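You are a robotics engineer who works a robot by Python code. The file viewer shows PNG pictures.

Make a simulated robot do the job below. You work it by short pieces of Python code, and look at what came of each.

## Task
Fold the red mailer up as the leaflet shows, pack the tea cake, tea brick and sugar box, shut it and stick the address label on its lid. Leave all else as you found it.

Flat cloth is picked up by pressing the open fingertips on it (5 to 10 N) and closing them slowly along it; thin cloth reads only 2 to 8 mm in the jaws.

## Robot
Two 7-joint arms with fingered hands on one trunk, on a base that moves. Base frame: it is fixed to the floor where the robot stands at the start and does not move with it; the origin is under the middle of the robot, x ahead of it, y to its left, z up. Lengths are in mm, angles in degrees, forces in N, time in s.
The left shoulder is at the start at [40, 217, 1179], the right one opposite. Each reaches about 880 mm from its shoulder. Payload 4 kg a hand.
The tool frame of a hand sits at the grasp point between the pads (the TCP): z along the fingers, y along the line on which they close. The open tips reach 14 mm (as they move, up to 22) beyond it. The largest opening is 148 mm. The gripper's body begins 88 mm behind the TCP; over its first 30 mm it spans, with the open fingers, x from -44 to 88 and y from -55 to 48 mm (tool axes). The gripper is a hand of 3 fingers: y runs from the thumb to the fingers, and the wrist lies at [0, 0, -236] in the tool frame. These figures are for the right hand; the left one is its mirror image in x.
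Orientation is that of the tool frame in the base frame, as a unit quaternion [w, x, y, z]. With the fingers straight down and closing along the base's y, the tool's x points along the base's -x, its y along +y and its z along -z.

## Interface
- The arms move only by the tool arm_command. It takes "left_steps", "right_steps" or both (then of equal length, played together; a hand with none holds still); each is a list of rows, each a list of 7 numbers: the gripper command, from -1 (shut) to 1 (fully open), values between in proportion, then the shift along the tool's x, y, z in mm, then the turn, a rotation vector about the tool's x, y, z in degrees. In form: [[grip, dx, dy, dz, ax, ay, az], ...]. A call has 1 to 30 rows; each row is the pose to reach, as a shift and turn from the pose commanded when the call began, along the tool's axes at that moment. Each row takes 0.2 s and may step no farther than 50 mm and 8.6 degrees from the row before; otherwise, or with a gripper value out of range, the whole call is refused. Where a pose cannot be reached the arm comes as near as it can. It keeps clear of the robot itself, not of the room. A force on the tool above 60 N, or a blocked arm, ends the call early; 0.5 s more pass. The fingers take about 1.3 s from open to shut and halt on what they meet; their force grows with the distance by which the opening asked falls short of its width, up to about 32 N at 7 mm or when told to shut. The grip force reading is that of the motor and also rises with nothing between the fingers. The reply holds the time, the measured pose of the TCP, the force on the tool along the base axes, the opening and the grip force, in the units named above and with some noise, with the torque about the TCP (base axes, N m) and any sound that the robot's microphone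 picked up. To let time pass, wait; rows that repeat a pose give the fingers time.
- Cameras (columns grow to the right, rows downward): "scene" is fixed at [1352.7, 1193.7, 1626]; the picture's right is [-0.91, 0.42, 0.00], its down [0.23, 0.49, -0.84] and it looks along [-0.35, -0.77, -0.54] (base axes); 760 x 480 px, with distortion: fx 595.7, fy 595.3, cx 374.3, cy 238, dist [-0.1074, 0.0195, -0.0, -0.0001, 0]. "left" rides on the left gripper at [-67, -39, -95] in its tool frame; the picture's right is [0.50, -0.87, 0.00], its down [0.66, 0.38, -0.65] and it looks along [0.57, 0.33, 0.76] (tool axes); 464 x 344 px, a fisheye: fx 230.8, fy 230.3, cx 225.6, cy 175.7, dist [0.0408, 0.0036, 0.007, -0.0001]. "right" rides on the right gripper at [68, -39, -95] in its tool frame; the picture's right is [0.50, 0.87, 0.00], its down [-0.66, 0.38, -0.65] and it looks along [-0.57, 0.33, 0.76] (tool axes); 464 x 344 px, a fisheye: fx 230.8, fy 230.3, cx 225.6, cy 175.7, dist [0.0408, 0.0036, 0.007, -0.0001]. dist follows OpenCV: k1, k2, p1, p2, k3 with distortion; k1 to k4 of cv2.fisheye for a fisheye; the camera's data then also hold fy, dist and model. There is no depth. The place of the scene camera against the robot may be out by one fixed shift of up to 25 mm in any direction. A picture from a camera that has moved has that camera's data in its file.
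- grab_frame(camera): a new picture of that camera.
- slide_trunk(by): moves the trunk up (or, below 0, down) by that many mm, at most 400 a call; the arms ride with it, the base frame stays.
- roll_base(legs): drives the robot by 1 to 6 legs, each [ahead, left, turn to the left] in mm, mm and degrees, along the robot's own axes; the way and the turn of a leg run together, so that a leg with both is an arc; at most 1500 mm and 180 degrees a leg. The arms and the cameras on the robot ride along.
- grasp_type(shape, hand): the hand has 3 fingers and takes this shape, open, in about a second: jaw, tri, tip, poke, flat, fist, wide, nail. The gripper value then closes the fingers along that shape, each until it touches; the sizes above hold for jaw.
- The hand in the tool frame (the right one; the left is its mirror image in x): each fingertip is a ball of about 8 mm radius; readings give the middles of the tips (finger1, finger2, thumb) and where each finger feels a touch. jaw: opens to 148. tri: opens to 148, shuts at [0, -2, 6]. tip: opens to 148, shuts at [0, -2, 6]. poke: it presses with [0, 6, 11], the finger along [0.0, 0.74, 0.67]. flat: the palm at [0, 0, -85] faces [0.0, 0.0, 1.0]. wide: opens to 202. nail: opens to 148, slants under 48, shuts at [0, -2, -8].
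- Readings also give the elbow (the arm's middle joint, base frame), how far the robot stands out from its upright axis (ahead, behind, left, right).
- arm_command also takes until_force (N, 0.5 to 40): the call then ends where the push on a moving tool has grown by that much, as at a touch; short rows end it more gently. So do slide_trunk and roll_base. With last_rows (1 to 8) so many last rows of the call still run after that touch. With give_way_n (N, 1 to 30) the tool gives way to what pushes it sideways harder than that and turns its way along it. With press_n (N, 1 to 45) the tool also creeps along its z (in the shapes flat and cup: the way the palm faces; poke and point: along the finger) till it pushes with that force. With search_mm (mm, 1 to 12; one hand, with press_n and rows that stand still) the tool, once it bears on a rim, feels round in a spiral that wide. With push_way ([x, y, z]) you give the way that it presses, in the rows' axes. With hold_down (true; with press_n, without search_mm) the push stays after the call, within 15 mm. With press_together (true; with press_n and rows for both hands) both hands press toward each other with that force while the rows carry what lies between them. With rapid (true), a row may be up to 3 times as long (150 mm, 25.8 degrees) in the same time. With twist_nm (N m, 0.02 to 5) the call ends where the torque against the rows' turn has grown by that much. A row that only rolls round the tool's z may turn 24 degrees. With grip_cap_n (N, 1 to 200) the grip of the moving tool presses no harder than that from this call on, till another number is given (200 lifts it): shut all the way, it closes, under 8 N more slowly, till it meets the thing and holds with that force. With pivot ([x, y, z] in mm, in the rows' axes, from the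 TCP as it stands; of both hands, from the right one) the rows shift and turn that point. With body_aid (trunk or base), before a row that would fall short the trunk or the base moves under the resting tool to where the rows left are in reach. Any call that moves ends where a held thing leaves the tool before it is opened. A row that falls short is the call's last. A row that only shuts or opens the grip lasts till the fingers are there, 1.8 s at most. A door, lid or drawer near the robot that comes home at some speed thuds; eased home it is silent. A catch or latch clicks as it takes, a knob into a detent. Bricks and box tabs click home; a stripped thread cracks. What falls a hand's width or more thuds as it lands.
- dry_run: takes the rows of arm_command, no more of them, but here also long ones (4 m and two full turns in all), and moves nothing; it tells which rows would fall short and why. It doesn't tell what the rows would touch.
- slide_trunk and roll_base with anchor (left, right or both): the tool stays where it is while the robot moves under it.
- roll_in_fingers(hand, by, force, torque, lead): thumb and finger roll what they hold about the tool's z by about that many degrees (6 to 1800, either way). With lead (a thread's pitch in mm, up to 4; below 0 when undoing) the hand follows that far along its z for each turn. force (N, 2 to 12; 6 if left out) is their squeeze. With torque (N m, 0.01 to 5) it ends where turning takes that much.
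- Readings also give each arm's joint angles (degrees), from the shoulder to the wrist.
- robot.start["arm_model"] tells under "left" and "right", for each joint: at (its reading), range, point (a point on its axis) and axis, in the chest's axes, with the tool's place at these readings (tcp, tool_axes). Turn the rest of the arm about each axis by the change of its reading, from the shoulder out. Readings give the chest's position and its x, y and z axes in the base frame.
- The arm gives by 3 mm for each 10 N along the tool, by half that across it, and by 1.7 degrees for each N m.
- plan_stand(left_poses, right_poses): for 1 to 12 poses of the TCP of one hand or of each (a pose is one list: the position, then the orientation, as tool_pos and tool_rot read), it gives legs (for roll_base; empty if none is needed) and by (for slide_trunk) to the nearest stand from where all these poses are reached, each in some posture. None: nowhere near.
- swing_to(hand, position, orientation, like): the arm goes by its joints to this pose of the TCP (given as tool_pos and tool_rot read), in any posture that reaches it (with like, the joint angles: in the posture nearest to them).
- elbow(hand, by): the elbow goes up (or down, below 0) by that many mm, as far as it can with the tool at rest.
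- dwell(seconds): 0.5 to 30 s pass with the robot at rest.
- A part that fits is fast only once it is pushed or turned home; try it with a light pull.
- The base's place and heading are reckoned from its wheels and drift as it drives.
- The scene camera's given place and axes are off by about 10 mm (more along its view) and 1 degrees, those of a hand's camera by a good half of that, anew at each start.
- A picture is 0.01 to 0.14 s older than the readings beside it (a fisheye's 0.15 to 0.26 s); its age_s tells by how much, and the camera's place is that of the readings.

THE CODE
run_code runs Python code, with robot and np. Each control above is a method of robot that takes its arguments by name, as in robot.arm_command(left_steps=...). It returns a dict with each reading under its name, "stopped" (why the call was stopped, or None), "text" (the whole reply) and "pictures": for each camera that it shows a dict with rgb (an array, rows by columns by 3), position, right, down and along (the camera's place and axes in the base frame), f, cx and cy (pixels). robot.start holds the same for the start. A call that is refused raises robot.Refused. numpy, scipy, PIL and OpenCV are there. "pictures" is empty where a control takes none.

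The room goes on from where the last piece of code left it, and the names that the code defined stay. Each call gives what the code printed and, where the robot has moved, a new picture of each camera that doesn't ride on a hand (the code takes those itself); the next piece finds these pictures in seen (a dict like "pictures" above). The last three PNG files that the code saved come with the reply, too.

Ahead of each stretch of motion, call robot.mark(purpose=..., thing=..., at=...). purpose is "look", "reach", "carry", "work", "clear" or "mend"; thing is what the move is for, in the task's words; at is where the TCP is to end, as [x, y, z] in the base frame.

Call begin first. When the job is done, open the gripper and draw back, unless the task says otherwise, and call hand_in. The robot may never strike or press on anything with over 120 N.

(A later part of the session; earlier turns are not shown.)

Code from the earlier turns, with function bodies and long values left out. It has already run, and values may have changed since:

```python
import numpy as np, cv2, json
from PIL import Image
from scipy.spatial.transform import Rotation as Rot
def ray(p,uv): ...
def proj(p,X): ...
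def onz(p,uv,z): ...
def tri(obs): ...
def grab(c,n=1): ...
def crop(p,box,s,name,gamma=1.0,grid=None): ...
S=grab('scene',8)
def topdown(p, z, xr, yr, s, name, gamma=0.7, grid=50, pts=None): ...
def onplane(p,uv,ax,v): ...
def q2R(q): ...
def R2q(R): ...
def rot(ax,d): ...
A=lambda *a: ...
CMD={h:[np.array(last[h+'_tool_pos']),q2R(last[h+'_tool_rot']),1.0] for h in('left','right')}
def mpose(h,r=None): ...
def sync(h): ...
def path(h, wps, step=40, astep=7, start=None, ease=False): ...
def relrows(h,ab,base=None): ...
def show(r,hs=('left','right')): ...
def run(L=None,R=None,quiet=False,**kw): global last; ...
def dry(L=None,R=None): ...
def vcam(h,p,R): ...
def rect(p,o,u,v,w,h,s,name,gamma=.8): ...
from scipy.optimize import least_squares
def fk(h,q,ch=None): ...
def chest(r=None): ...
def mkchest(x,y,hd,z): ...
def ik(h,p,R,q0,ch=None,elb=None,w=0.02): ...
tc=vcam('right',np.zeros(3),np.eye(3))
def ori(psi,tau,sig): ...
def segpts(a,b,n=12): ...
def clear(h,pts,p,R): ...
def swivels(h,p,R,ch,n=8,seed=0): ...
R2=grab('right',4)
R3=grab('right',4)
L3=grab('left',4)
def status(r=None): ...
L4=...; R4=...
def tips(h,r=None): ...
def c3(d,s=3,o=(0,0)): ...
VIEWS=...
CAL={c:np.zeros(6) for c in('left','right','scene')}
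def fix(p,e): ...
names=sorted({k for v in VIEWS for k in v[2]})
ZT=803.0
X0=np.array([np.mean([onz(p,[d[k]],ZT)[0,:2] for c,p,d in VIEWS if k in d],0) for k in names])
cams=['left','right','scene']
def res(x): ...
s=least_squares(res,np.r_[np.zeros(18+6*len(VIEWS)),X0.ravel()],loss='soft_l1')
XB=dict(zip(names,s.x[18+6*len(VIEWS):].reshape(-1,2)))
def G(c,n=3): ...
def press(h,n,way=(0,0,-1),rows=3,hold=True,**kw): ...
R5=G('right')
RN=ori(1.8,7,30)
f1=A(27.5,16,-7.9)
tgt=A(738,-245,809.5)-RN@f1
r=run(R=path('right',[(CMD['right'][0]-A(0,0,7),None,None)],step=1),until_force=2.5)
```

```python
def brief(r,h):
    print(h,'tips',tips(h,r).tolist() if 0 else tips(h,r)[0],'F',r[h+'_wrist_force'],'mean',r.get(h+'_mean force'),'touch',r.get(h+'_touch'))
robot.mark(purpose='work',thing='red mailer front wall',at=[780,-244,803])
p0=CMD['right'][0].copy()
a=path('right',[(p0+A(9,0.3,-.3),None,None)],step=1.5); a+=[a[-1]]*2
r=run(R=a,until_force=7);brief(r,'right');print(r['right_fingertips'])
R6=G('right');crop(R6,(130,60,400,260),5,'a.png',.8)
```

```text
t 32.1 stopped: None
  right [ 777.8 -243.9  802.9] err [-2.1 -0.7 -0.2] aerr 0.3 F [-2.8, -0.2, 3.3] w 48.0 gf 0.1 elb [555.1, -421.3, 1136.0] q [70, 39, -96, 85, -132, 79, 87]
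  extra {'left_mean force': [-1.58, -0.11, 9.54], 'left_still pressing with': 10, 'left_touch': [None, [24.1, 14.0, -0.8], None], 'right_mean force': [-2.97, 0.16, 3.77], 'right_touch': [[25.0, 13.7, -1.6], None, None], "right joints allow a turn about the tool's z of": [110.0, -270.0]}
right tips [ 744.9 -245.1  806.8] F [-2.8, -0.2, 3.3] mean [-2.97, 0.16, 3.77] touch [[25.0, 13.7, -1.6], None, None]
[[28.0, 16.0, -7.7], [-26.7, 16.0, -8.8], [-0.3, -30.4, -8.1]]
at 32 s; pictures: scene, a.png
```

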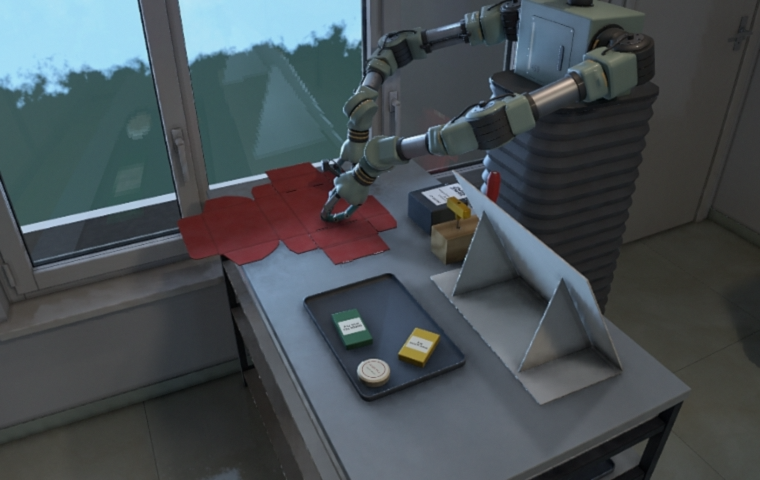

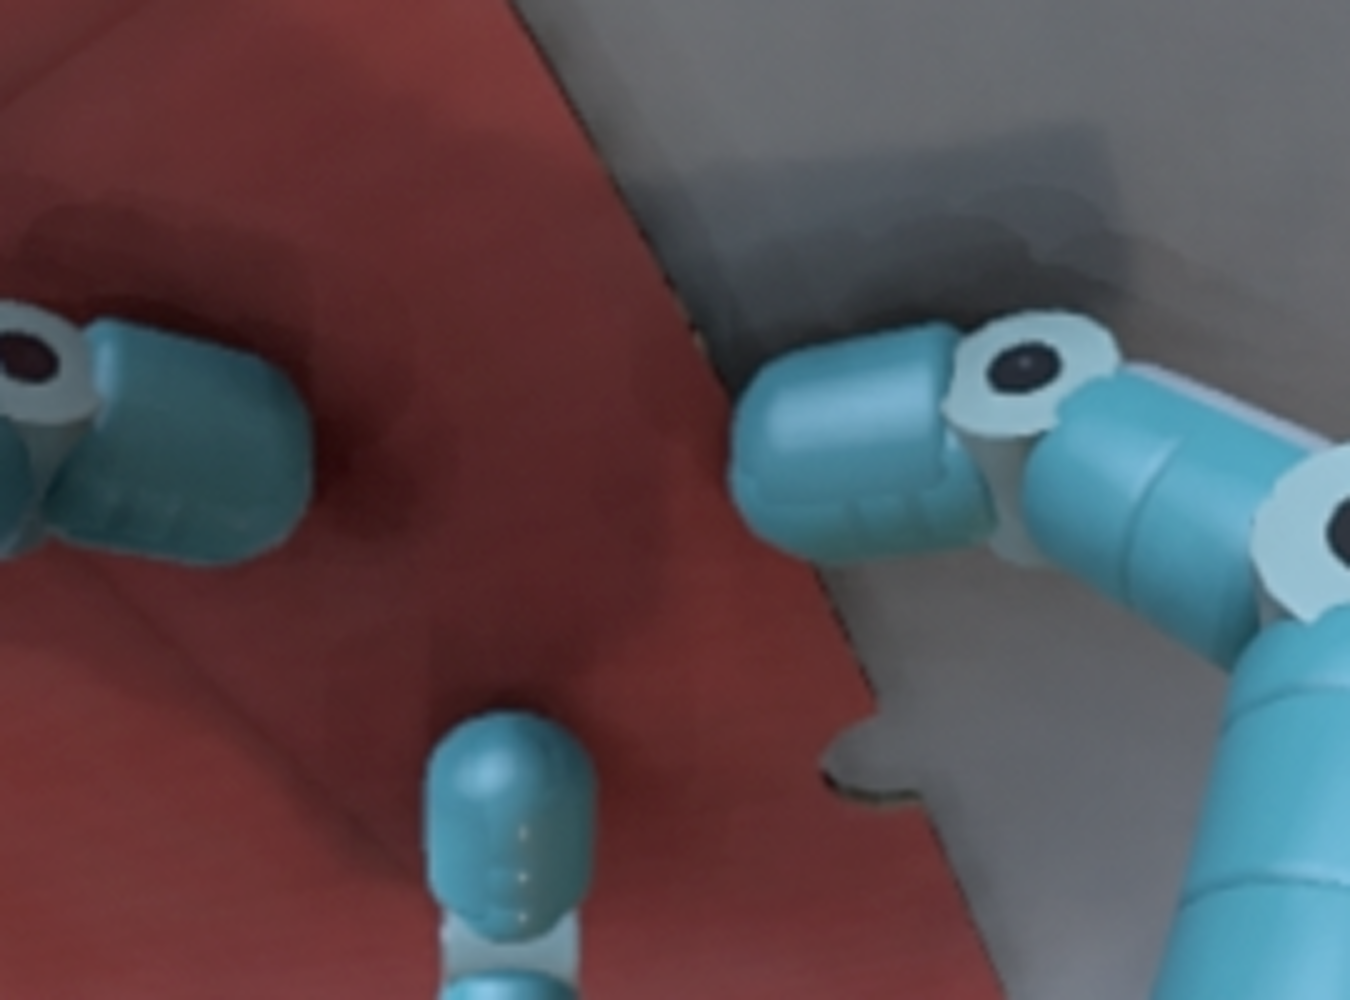

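```python
p0=CMD['right'][0].copy()
a=path('right',[(p0+A(4,0.1,0.3),None,None)],step=1); a+=[a[-1]]*3
r=run(R=a,until_force=7);brief(r,'right');print(r['right_fingertips'])
R7=G('right');crop(R7,(130,60,400,260),5,'a.png',.8)
```

```text
t 34.0 stopped: None
  right [ 781.2 -244.2  802.7] err [-2.7 -1.1 -0.7] aerr 0.3 F [-5.0, -1.7, 5.4] w 47.6 gf 0.1 elb [558.1, -419.3, 1139.2] q [71, 38, -96, 84, -132, 79, 86]
  extra {'left_mean force': [1.53, 0.08, 9.86], 'left_still pressing with': 10, 'left_touch': [None, [22.6, 14.1, -2.1], None], 'right_mean force': [-5.07, -1.61, 4.83], 'right_touch': [[24.1, 13.5, -1.5], None, None], "right joints allow a turn about the tool's z of": [110.0, -270.0]}
right tips [ 748.7 -246.5  807.9] F [-5.0, -1.7, 5.4] mean [-5.07, -1.61, 4.83] touch [[24.1, 13.5, -1.5], None, None]
[[28.0, 14.9, -8.9], [-26.7, 16.0, -8.8], [-0.3, -30.4, -8.1]]
at 34 s; pictures: scene, a.png
```

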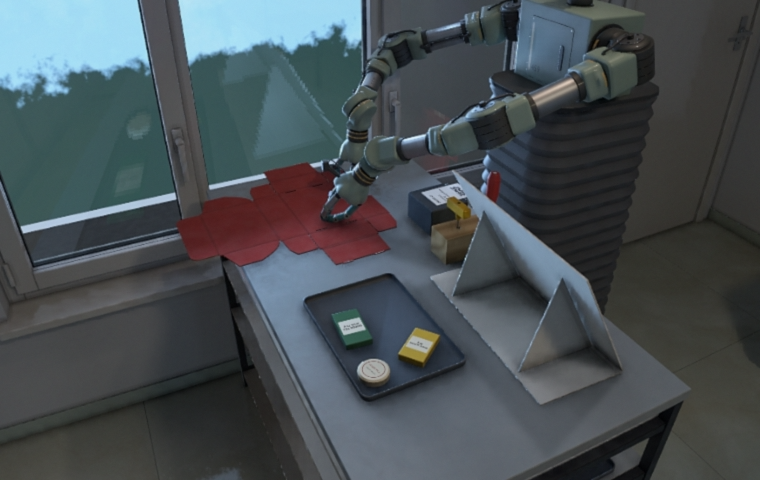

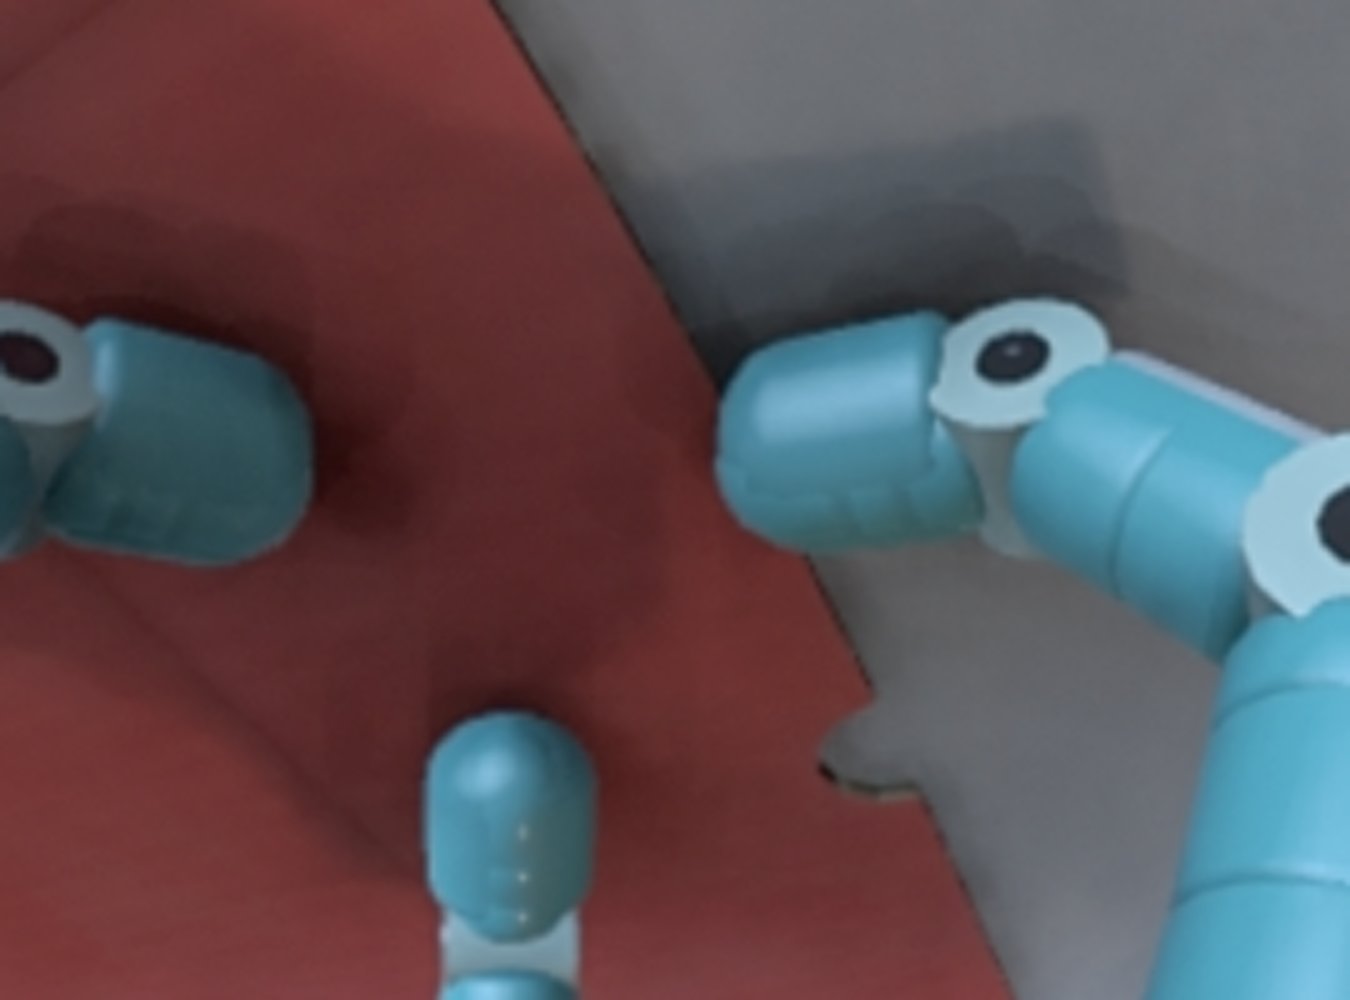

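```python
p0=CMD['right'][0].copy()
a=path('right',[(p0+A(0,0,6),None,None)],step=1); a+=[a[-1]]*2
r=run(R=a);brief(r,'right');print(r['right_fingertips'])
R8=G('right');crop(R8,(130,60,400,260),5,'a.png',.8)
```

```text
t 35.7 stopped: None
  right [ 782.3 -243.3  807.5] err [-1.6 -0.2 -1.9] aerr 0.2 F [-2.3, -1.5, -0.3] w 47.2 gf 0.1 elb [555.7, -420.0, 1138.9] q [71, 38, -96, 84, -132, 79, 86]
  extra {'left_mean force': [0.55, 1.08, 10.31], 'left_still pressing with': 10, 'left_touch': [None, [23.9, 14.3, -2.1], None], 'right_mean force': [-2.93, -1.3, -0.45], 'right_touch': [[21.0, 17.9, -0.4], None, None], "right joints allow a turn about the tool's z of": [110.0, -270.0]}
right tips [ 751.3 -243.   811.5] F [-2.3, -1.5, -0.3] mean [-2.93, -1.3, -0.45] touch [[21.0, 17.9, -0.4], None, None]
[[25.5, 16.4, -7.6], [-26.7, 16.0, -8.8], [-0.3, -30.4, -8.1]]
at 36 s; pictures: scene, a.png
```

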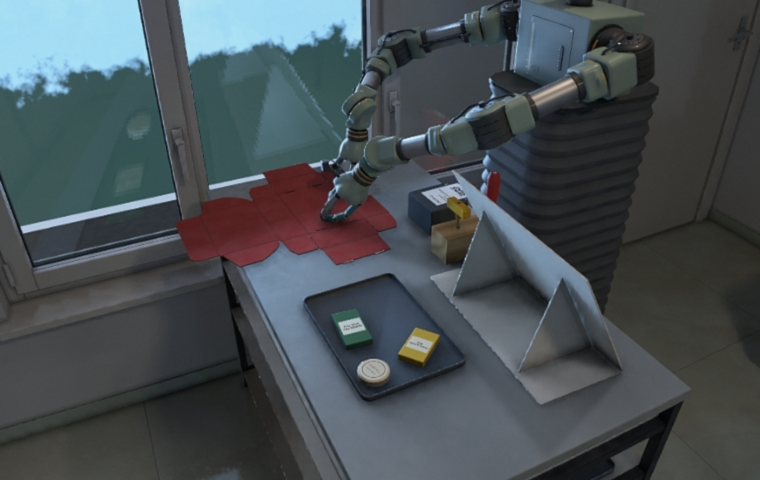

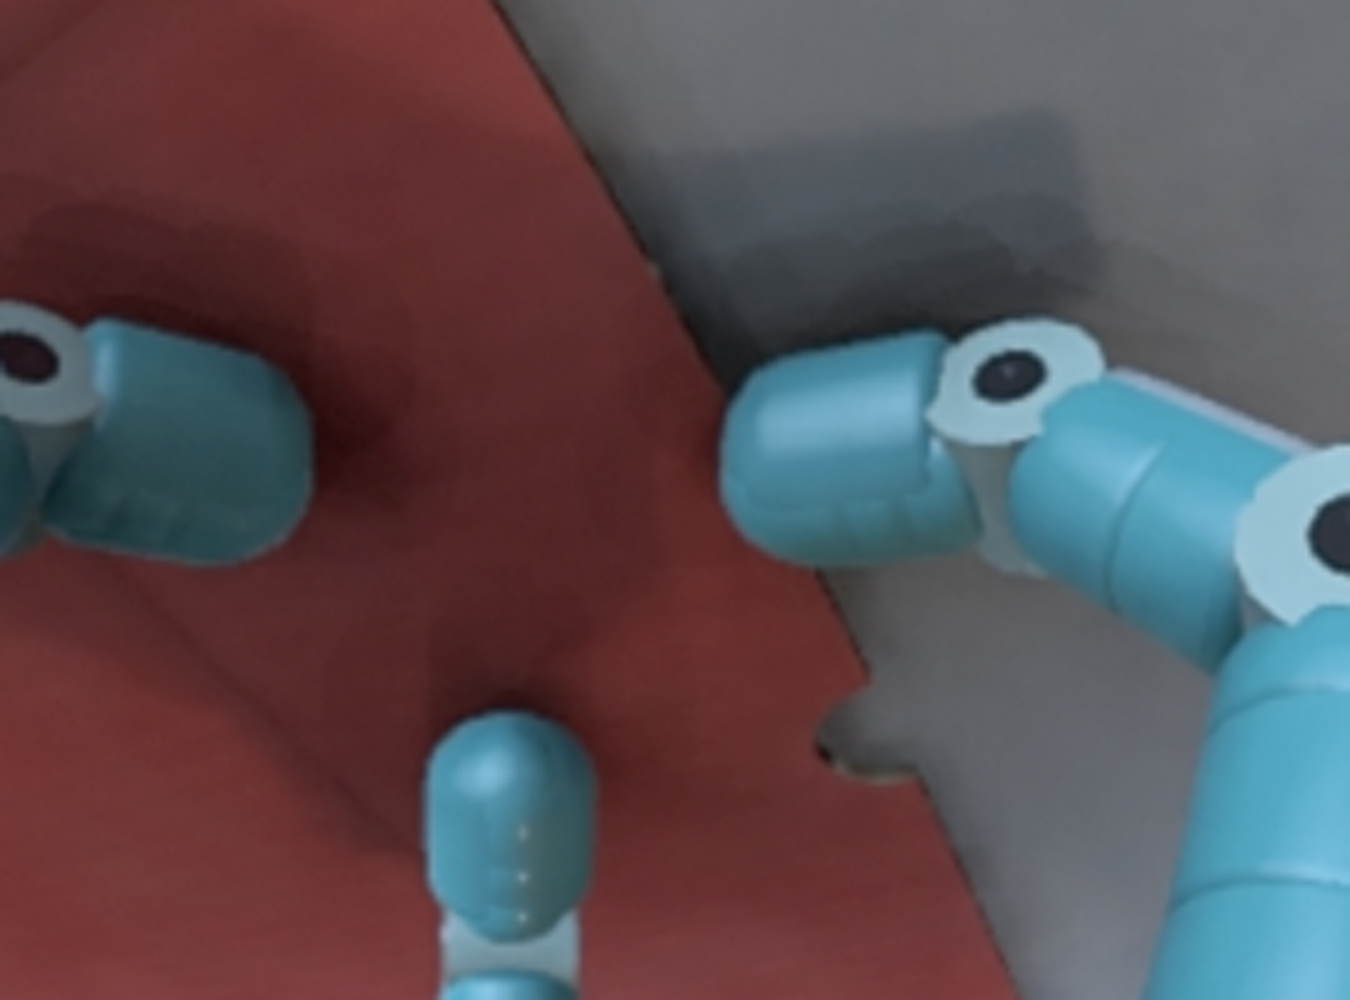

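```python
U=rot('z',2.5)@A(1,0,0);Z=A(0,0,1)
def arcd(th0,th,Rr): return U*Rr*(np.cos(np.radians(th0))-np.cos(np.radians(th)))+Z*Rr*(np.sin(np.radians(th))-np.sin(np.radians(th0)))
pA=CMD['right'][0].copy()
for t0,t1 in((3,15),(15,30)):
    a=[(pA+arcd(3,t,72),CMD['right'][1],CMD['right'][2]) for t in np.linspace(t0,t1,5)[1:]];a+=[a[-1]]*2
    r=run(R=a,quiet=True);brief(r,'right')
    if not r.get('right_touch'): break
R9=G('right');crop(R9,(0,0,464,344),3,'a.png',.8)
S9=G('scene');crop(S9,(165,100,465,290),5,'b.png',.7)
```

```text
right tips [ 755.7 -243.3  827.8] F [0.0, 0.5, -0.5] mean [0.02, -0.29, 0.38] touch None
at 37 s; pictures: scene, a.png, b.png
```

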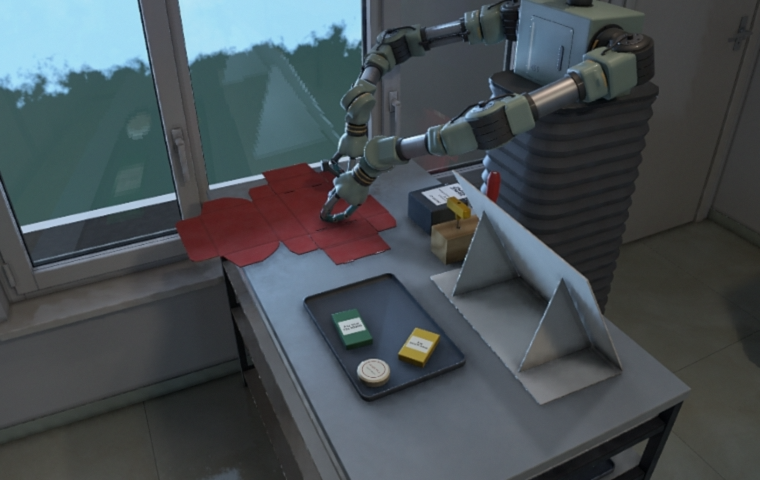

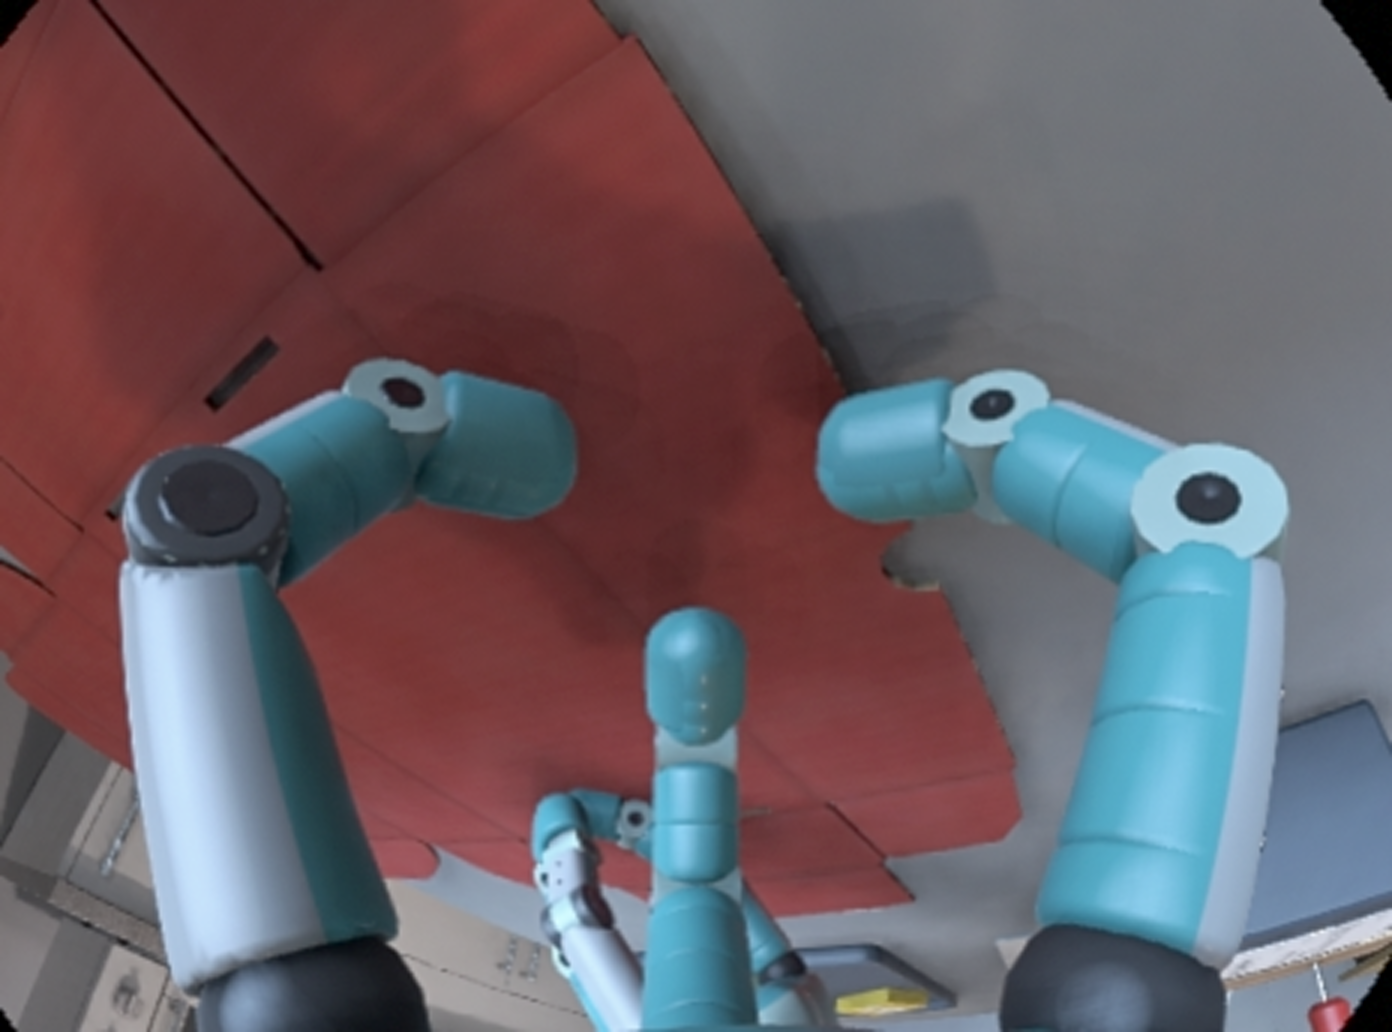

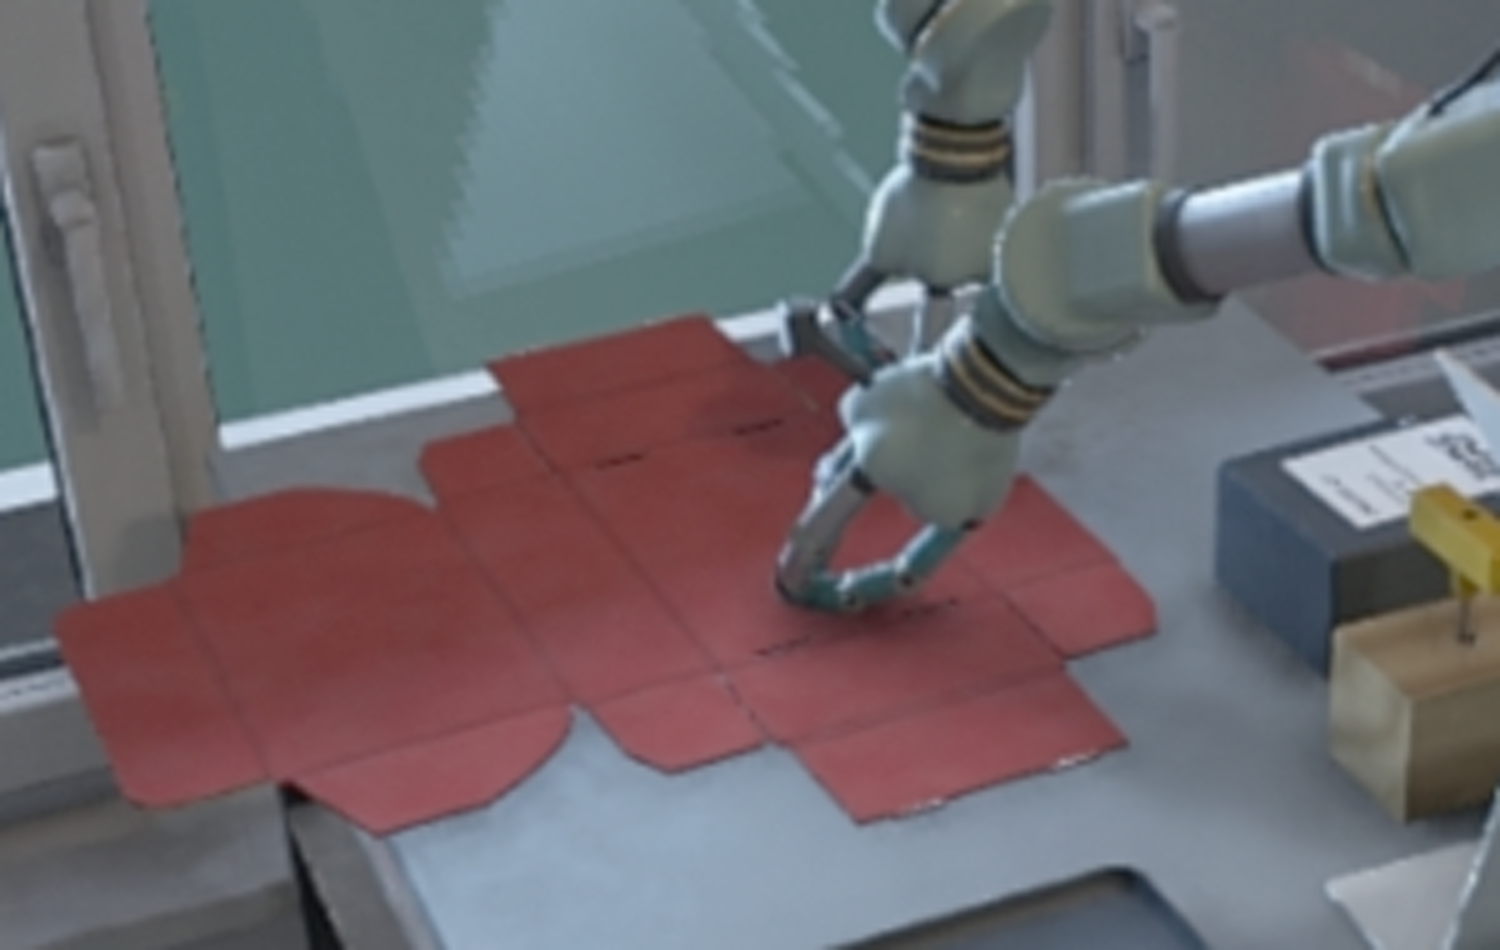

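```python
L9=G('left',5);R9=G('right',5)
topdown(R9,802.2,(720,1000),(-420,0),3.5,'a.png');topdown(L9,802.2,(720,1000),(-420,0),3.5,'b.png');crop(L9,(0,0,464,344),3,'c.png',.8)
```

```text
at 37 s; pictures: a.png, b.png, c.png
```

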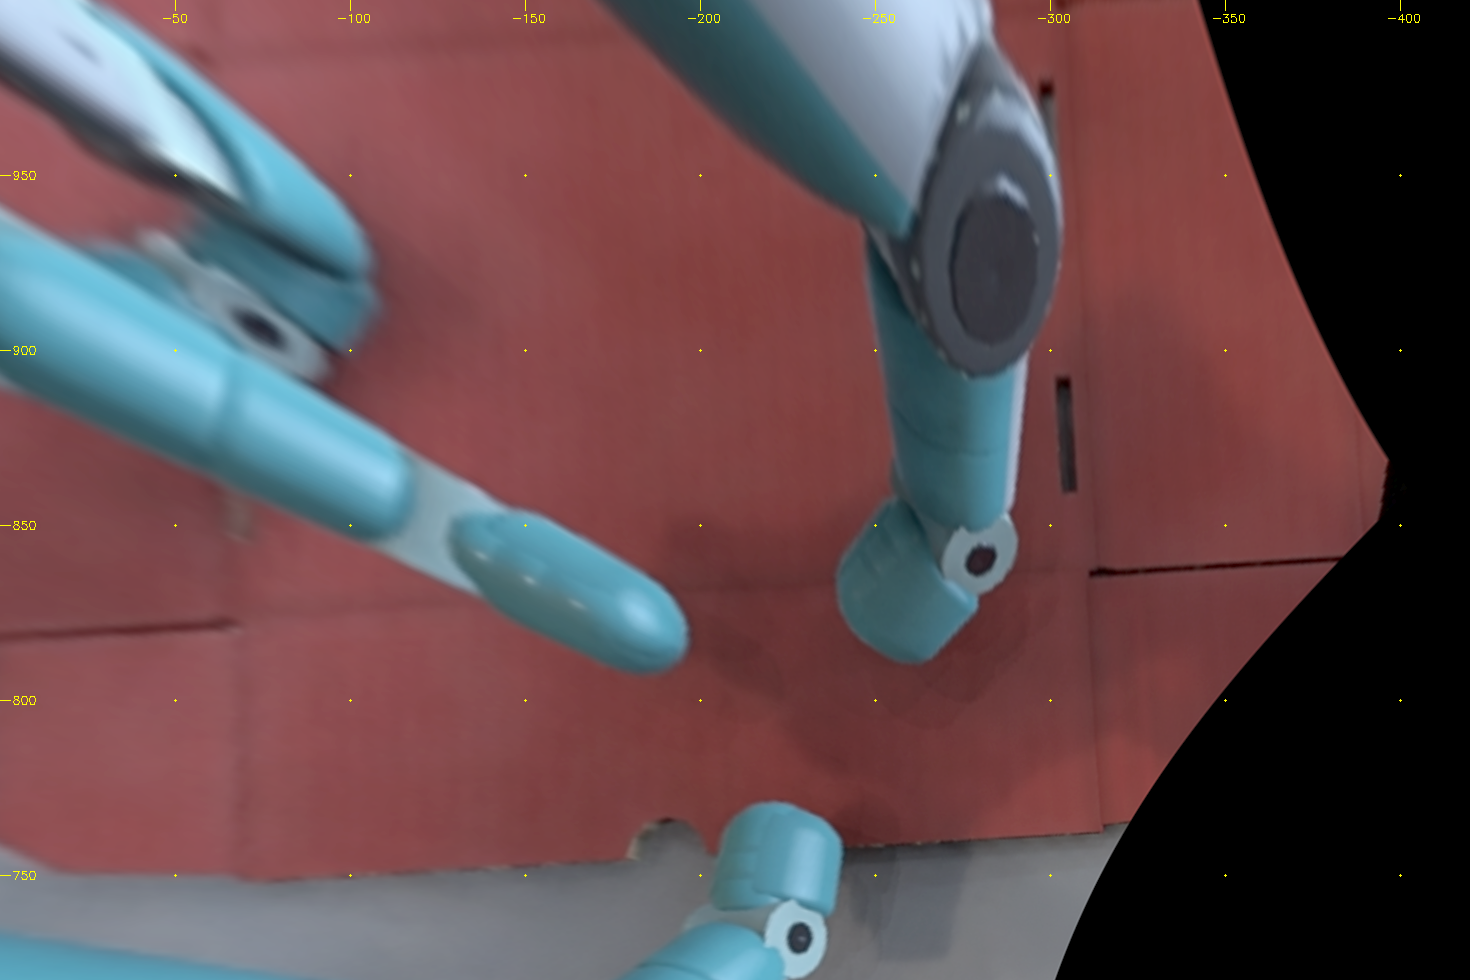

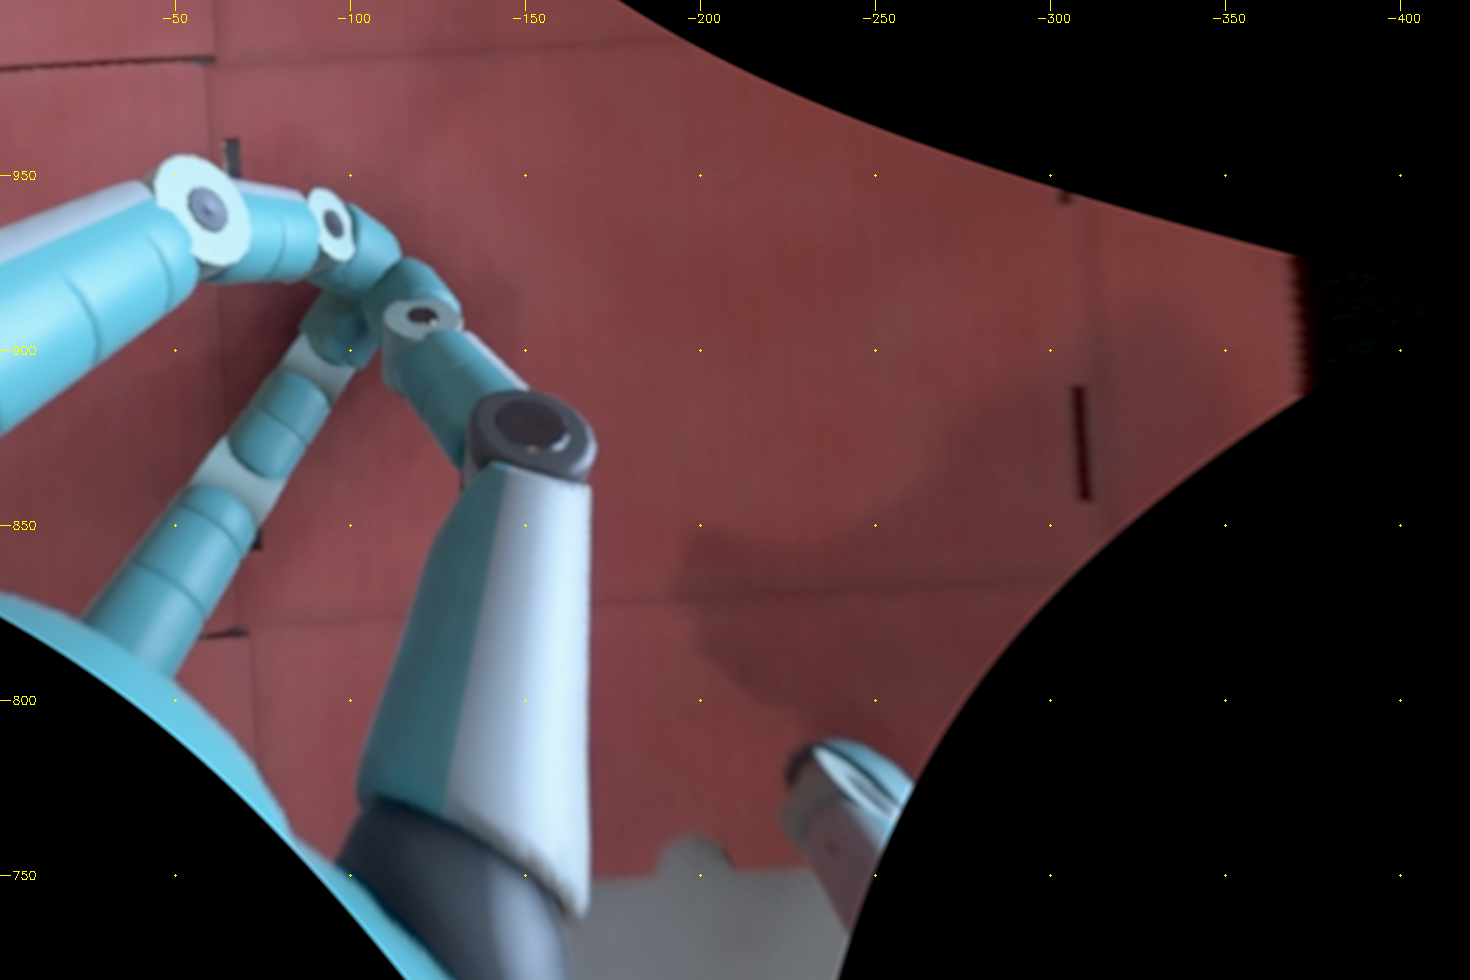

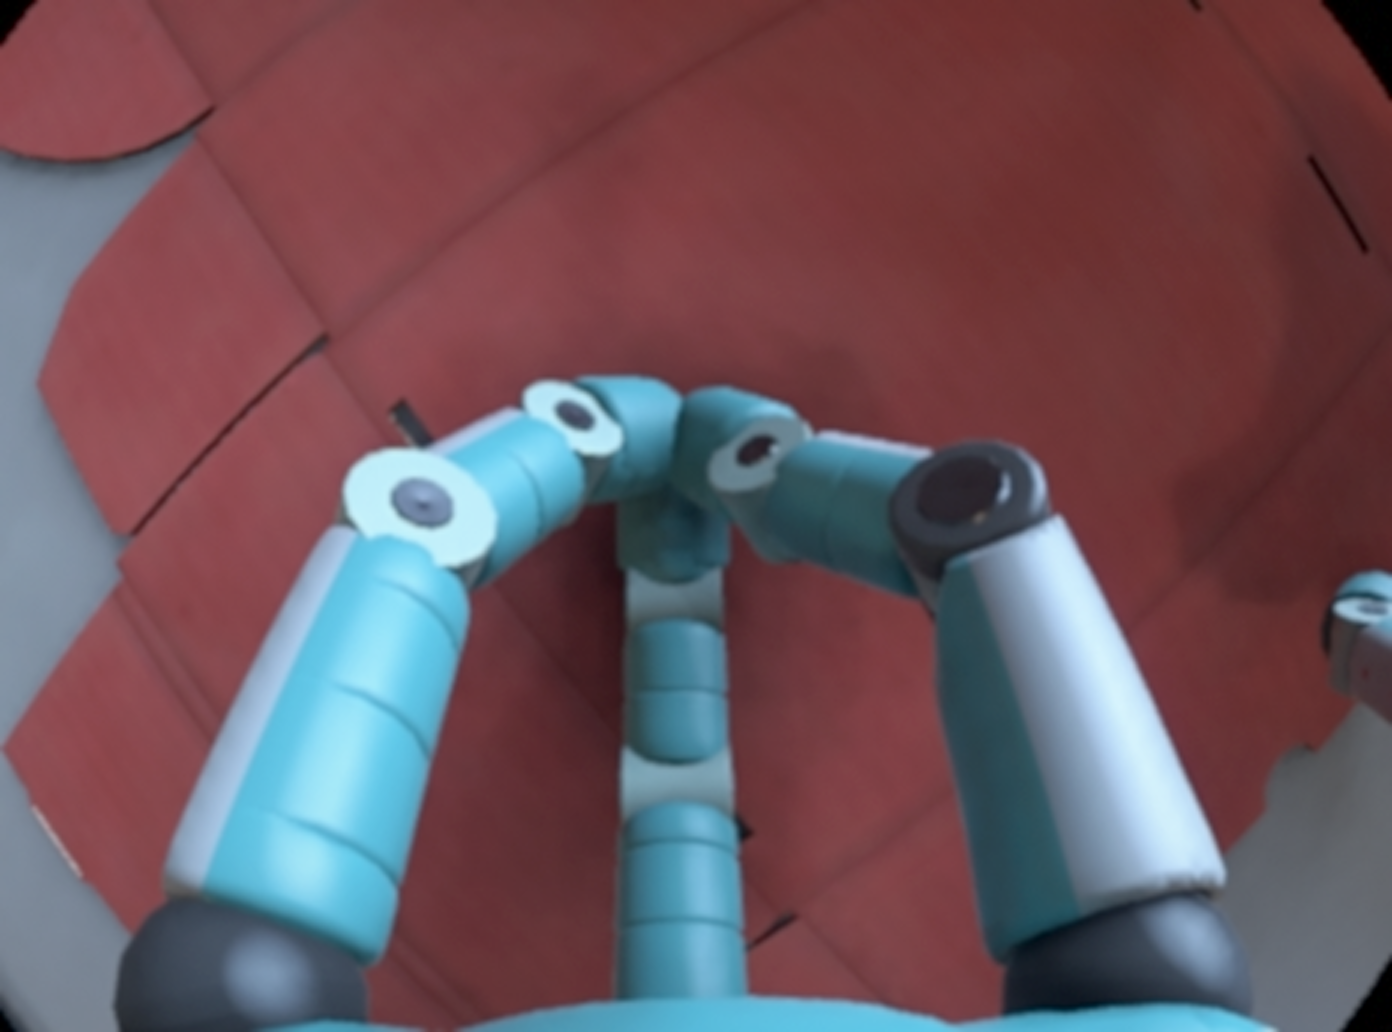

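```python
sync('right');RN=ori(3.3,7,30);f1=A(27,15.5,-8.3);U=rot('z',3.3)@A(1,0,0)
def tp(x,y,z): return A(x,y,z)-RN@f1
robot.mark(purpose='mend',thing='red mailer front wall',at=tp(752,-236,808.5).tolist())
r=run(R=path('right',[(tp(744,-237,818),RN,None,2),(tp(745,-237,808.8),RN,None,2)]),quiet=True);brief(r,'right')
a=path('right',[(tp(755,-236.5,808.8),RN,None)],step=1.2)
r=run(R=a,until_force=2.5);brief(r,'right');print(r['right_fingertips'])
R10=G('right');crop(R10,(130,60,400,260),5,'a.png',.8)
```

```text
right tips [ 745.6 -238.4  807.7] F [-0.3, 0.0, 0.1] mean None touch None
t 40.5 stopped: stopped in row 9 (right hand): the force on the tool changed by as much as was asked; the commanded pose now lies on the row's line, as far along as the tool got
  right [ 782.9 -235.3  803.9] err [-4.  -0.7 -0.5] aerr 0.4 F [-2.4, 0.0, 3.2] w 48.2 gf 0.1 elb [559.4, -416.6, 1134.6] q [70, 38, -95, 84, -132, 79, 86]
  extra {'left_still pressing with': 10, 'left_touch': [None, [22.3, 13.4, -1.9], None], 'right_touch': [[24.8, 14.1, -0.6], None, None], "right joints allow a turn about the tool's z of": [110.0, -270.0], 'stopped in row 9 (right hand)': "the force on the tool changed by as much as was asked; the commanded pose now lies on the row's line, as far along as the tool got"}
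right tips [ 749.8 -237.5  808.1] F [-2.4, 0.0, 3.2] mean None touch [[24.8, 14.1, -0.6], None, None]
[[28.3, 15.9, -8.1], [-26.7, 16.0, -8.8], [-0.3, -30.4, -8.1]]
at 41 s; pictures: scene, a.png
```

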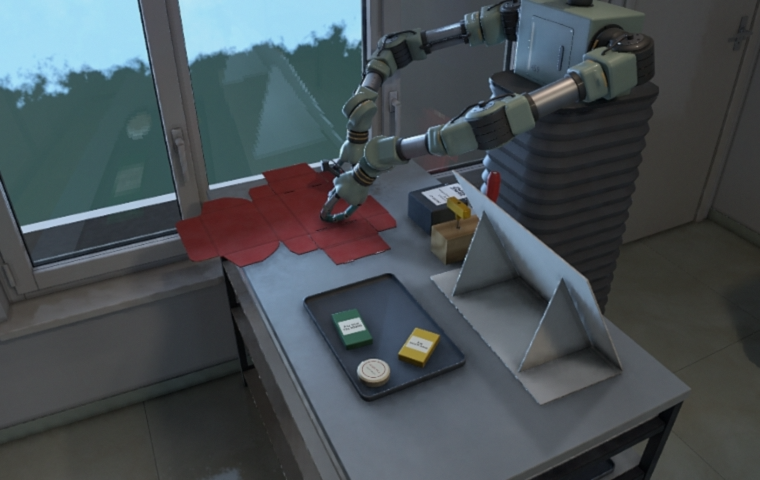

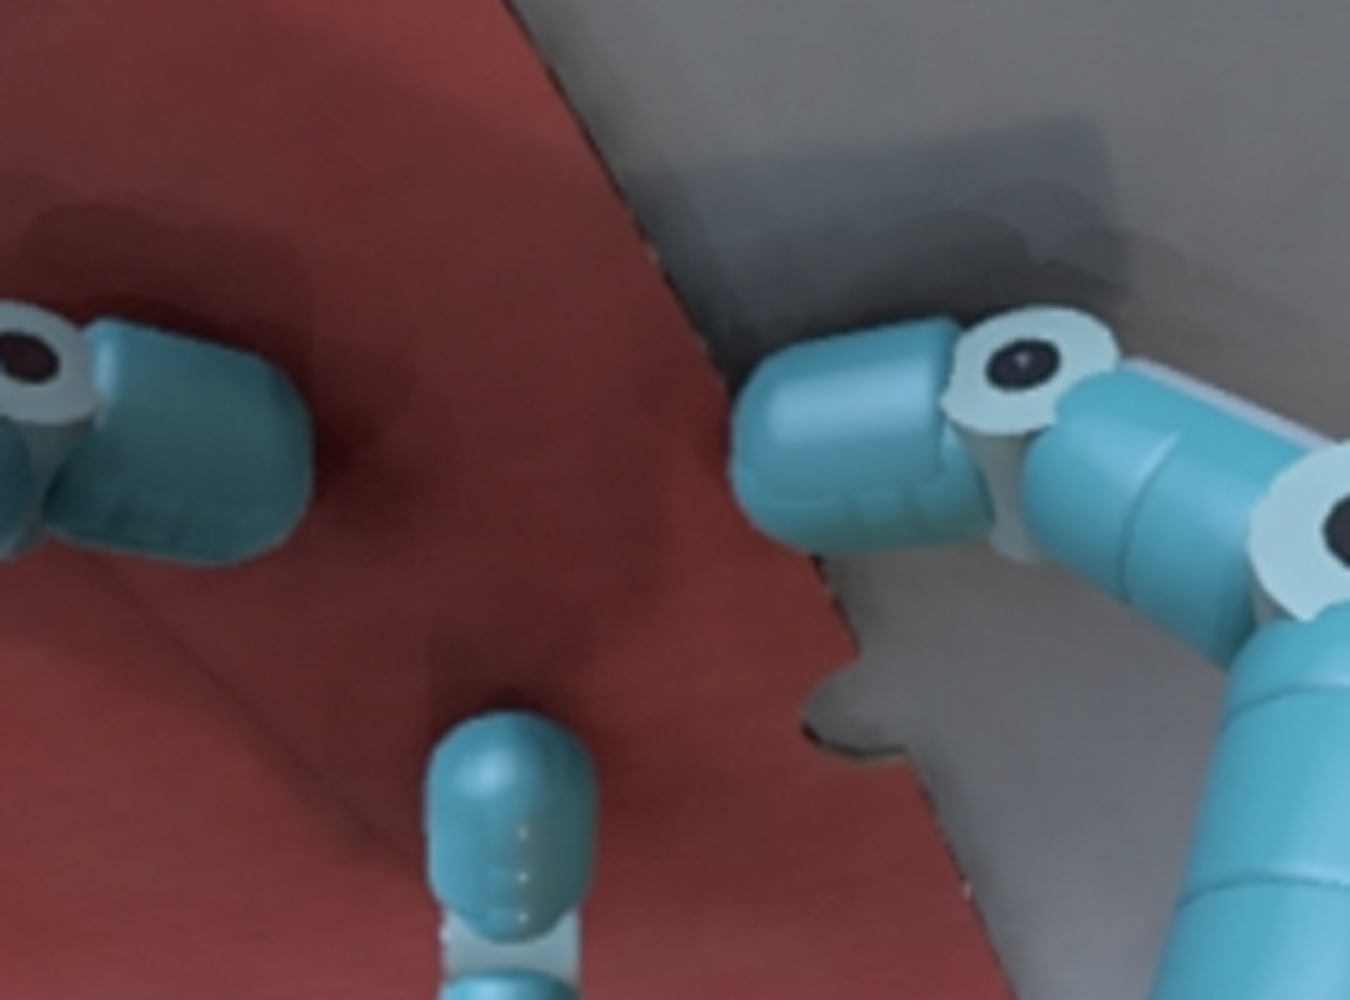

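```python
ZC=802.2
D=dict(fu=81,fv=123,ev=120.5,hf=73.5,hb=75,hs=75,st=6,hi=74,ll=153,lv=109,tl=68)
def blank(s):
    # s: x,y,yaw + angles. returns dict panel-> polygon (n,3); frames: origin, a (along), b (across), n (inside normal)
    g=lambda k:s.get(k,0.)
    Rz=rot('z',s['yaw']);u,v,z=Rz[:,0],Rz[:,1],Rz[:,2];o=A(s['x'],s['y'],s.get('z',ZC))
    F={};Pn={}
    def fold(a,n,t):
        t=np.radians(t);return a*np.cos(t)+n*np.sin(t),-a*np.sin(t)+n*np.cos(t)
    def add(k,o,a,b,n,poly): F[k]=(o,a,b,n);Pn[k]=np.array([o+a*p+b*q for p,q in poly])
    add('floor',o,u,v,z,[(-81,-123),(-81,123),(81,123),(81,-123)])
    for sg,t in((1,'L'),(-1,'R')):
        for c,nm in((-42,'f'),(42,'b')): add('slot'+t+nm,o,u,v*sg,z,[(c-16,114.5),(c+16,114.5),(c+16,118.5),(c-16,118.5)])
    ear=[(0,2),(70,2),(74,6),(74,54),(52,67),(0,71.5)]
    for w,sg,H in(('f',-1,D['hf']),('b',1,D['hb'])):
        a,n=fold(u*sg,z,g(w));ow=o+u*sg*81
        poly=[(0,-120.5),(H,-120.5)]+([(H,-11.5),(H-8,-8),(H-11,0),(H-8,8),(H,11.5)] if w=='f' else [])+[(H,120.5),(0,120.5)]
        add(w,ow,a,v,n,poly)
        for s2,t in((1,'L'),(-1,'R')):
            ea,en=fold(v*s2,n,g('e'+w+t));add('e'+w+t,ow+v*s2*120.5,ea,a,en,ear)
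    ow,a,b,n=F['b'];ol=ow+a*D['hb'];la,ln=fold(a,n,g('lid'))
    add('lid',ol,la,v,ln,[(0,-109),(153,-109),(153,109),(0,109)])
    for s2,t in((1,'L'),(-1,'R')):
        wa,wn=fold(v*s2,ln,g('w'+t));add('w'+t,ol+v*s2*109,wa,la,wn,[(0,2),(15,6),(32,18),(51,40),(66,64),(66,122),(0,150)])
    ta,tn=fold(la,ln,g('t'));add('t',ol+la*153,ta,v,tn,[(0,-107),(54,-107),(64,-103),(68,-92),(68,92),(64,103),(54,107),(0,107)])
    for s2,t in((1,'L'),(-1,'R')):
        a,n=fold(v*s2,z,g('s'+t));o1=o+v*s2*123;add('s'+t,o1,a,u,n,[(0,-80),(75,-80),(75,80),(0,80)])
        a2,n2=fold(a,n,g('i'+t)/2);o2=o1+a*75;add('r'+t,o2,a2,u,n2,[(0,-76),(6,-76),(6,76),(0,76)])
        a3,n3=fold(a2,n2,g('i'+t)/2);add('i'+t,o2+a2*6,a3,u,n3,[(0,-75.5),(74,-72.5),(74,72.5),(0,75.5)])
    return Pn,F
def overlay(p,s,name,box=None,sc=3,gamma=.75,only=None,extra=None):
    H,W=p['rgb'].shape[:2];box=box or (0,0,W,H);x0,y0,x1,y1=box
    im=(255*(p['rgb'][y0:y1,x0:x1]/255.)**gamma).astype(np.uint8);im=cv2.resize(im,None,fx=sc,fy=sc,interpolation=cv2.INTER_CUBIC)
    Pn,F=blank(s)
    for k,poly in Pn.items():
        if only and k not in only: continue
        for i in range(len(poly)):
            a,b=poly[i],poly[(i+1)%len(poly)];X=np.linspace(a,b,max(2,int(np.linalg.norm(b-a)/4)))
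            ok=((X-p['position'])@p['along'])/np.linalg.norm(X-p['position'],axis=1)>.25
            uv=(proj(p,X)-[x0,y0]+.5)*sc-.5
            for q in uv[ok]: cv2.circle(im,(int(q[0]*16),int(q[1]*16)),14,(0,255,0),-1,cv2.LINE_AA,4)
    if extra is not None:
        for q in (proj(p,extra)-[x0,y0]+.5)*sc-.5: cv2.circle(im,(int(q[0]),int(q[1])),4,(255,255,0),1)
    Image.fromarray(im).save(name)
def fitpts(s,free,obs,verbose=True):
    # obs: (picture, panel, vertex index or (a,b), uv) ; or (picture,panel,('e',i),uv) for a point on edge i
    def r(x):
        t=dict(s);t.update(zip(free,x));Pn,F=blank(t);out=[]
        for p,k,i,uv in obs:
            if isinstance(i,tuple) and i[0]=='e':
                a,b=Pn[k][i[1]],Pn[k][(i[1]+1)%len(Pn[k])];n=np.cross(a-p['position'],b-p['position']);n/=np.linalg.norm(n)
                out+=[float(ray(p,uv)[0]@n)*p['f']]
            else:
                X=Pn[k][i] if not isinstance(i,tuple) else F[k][0]+F[k][1]*i[0]+F[k][2]*i[1]
                out+=list(proj(p,X)[0]-uv)
        return np.array(out)
    o=least_squares(r,[s.get(k,0.) for k in free],loss='soft_l1');t=dict(s);t.update(zip(free,map(float,o.x)))
    if verbose: print({k:round(t[k],1) for k in free},'res',o.fun.round(1))
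    return t
def px(X,Y,sc=3,o=(0,0)): return A((X+.5)/sc-.5+o[0],(Y+.5)/sc-.5+o[1])
ST=dict(x=902.7,y=-186.5,yaw=1.8)
overlay(fix(R4,CAL['right']),ST,'a.png')
ST=fitpts(ST,['x','y','yaw','f'],[(R9,'floor',(-80,-121),px(321,268)),(R9,'slotRf',(-58,116.5),px(274,342)),(R9,'slotRf',(-26,116.5),px(209,407)),(R9,'floor',(-81,121),px(827,803)),(R9,'iL',1,px(914,900)),(R9,'f',1,px(636,37)),(R9,'f',7,px(1014,766)),(R9,'f',6,px(942,589))])
R10=G('right')
overlay(R9,ST,'b.png');overlay(R10,ST,'c.png')
```

```text
{'x': 909.3, 'y': -185.4, 'yaw': 3.3, 'f': 2.1} res [ 0.1  1.1  1.5 -0.5  1.7 -1.1 -0.1 -0.8 -0.5 -0.  -0.5 -0.1  0.5  0.4 -0.9 -0.4]
at 41 s; pictures: a.png, b.png, c.png
```

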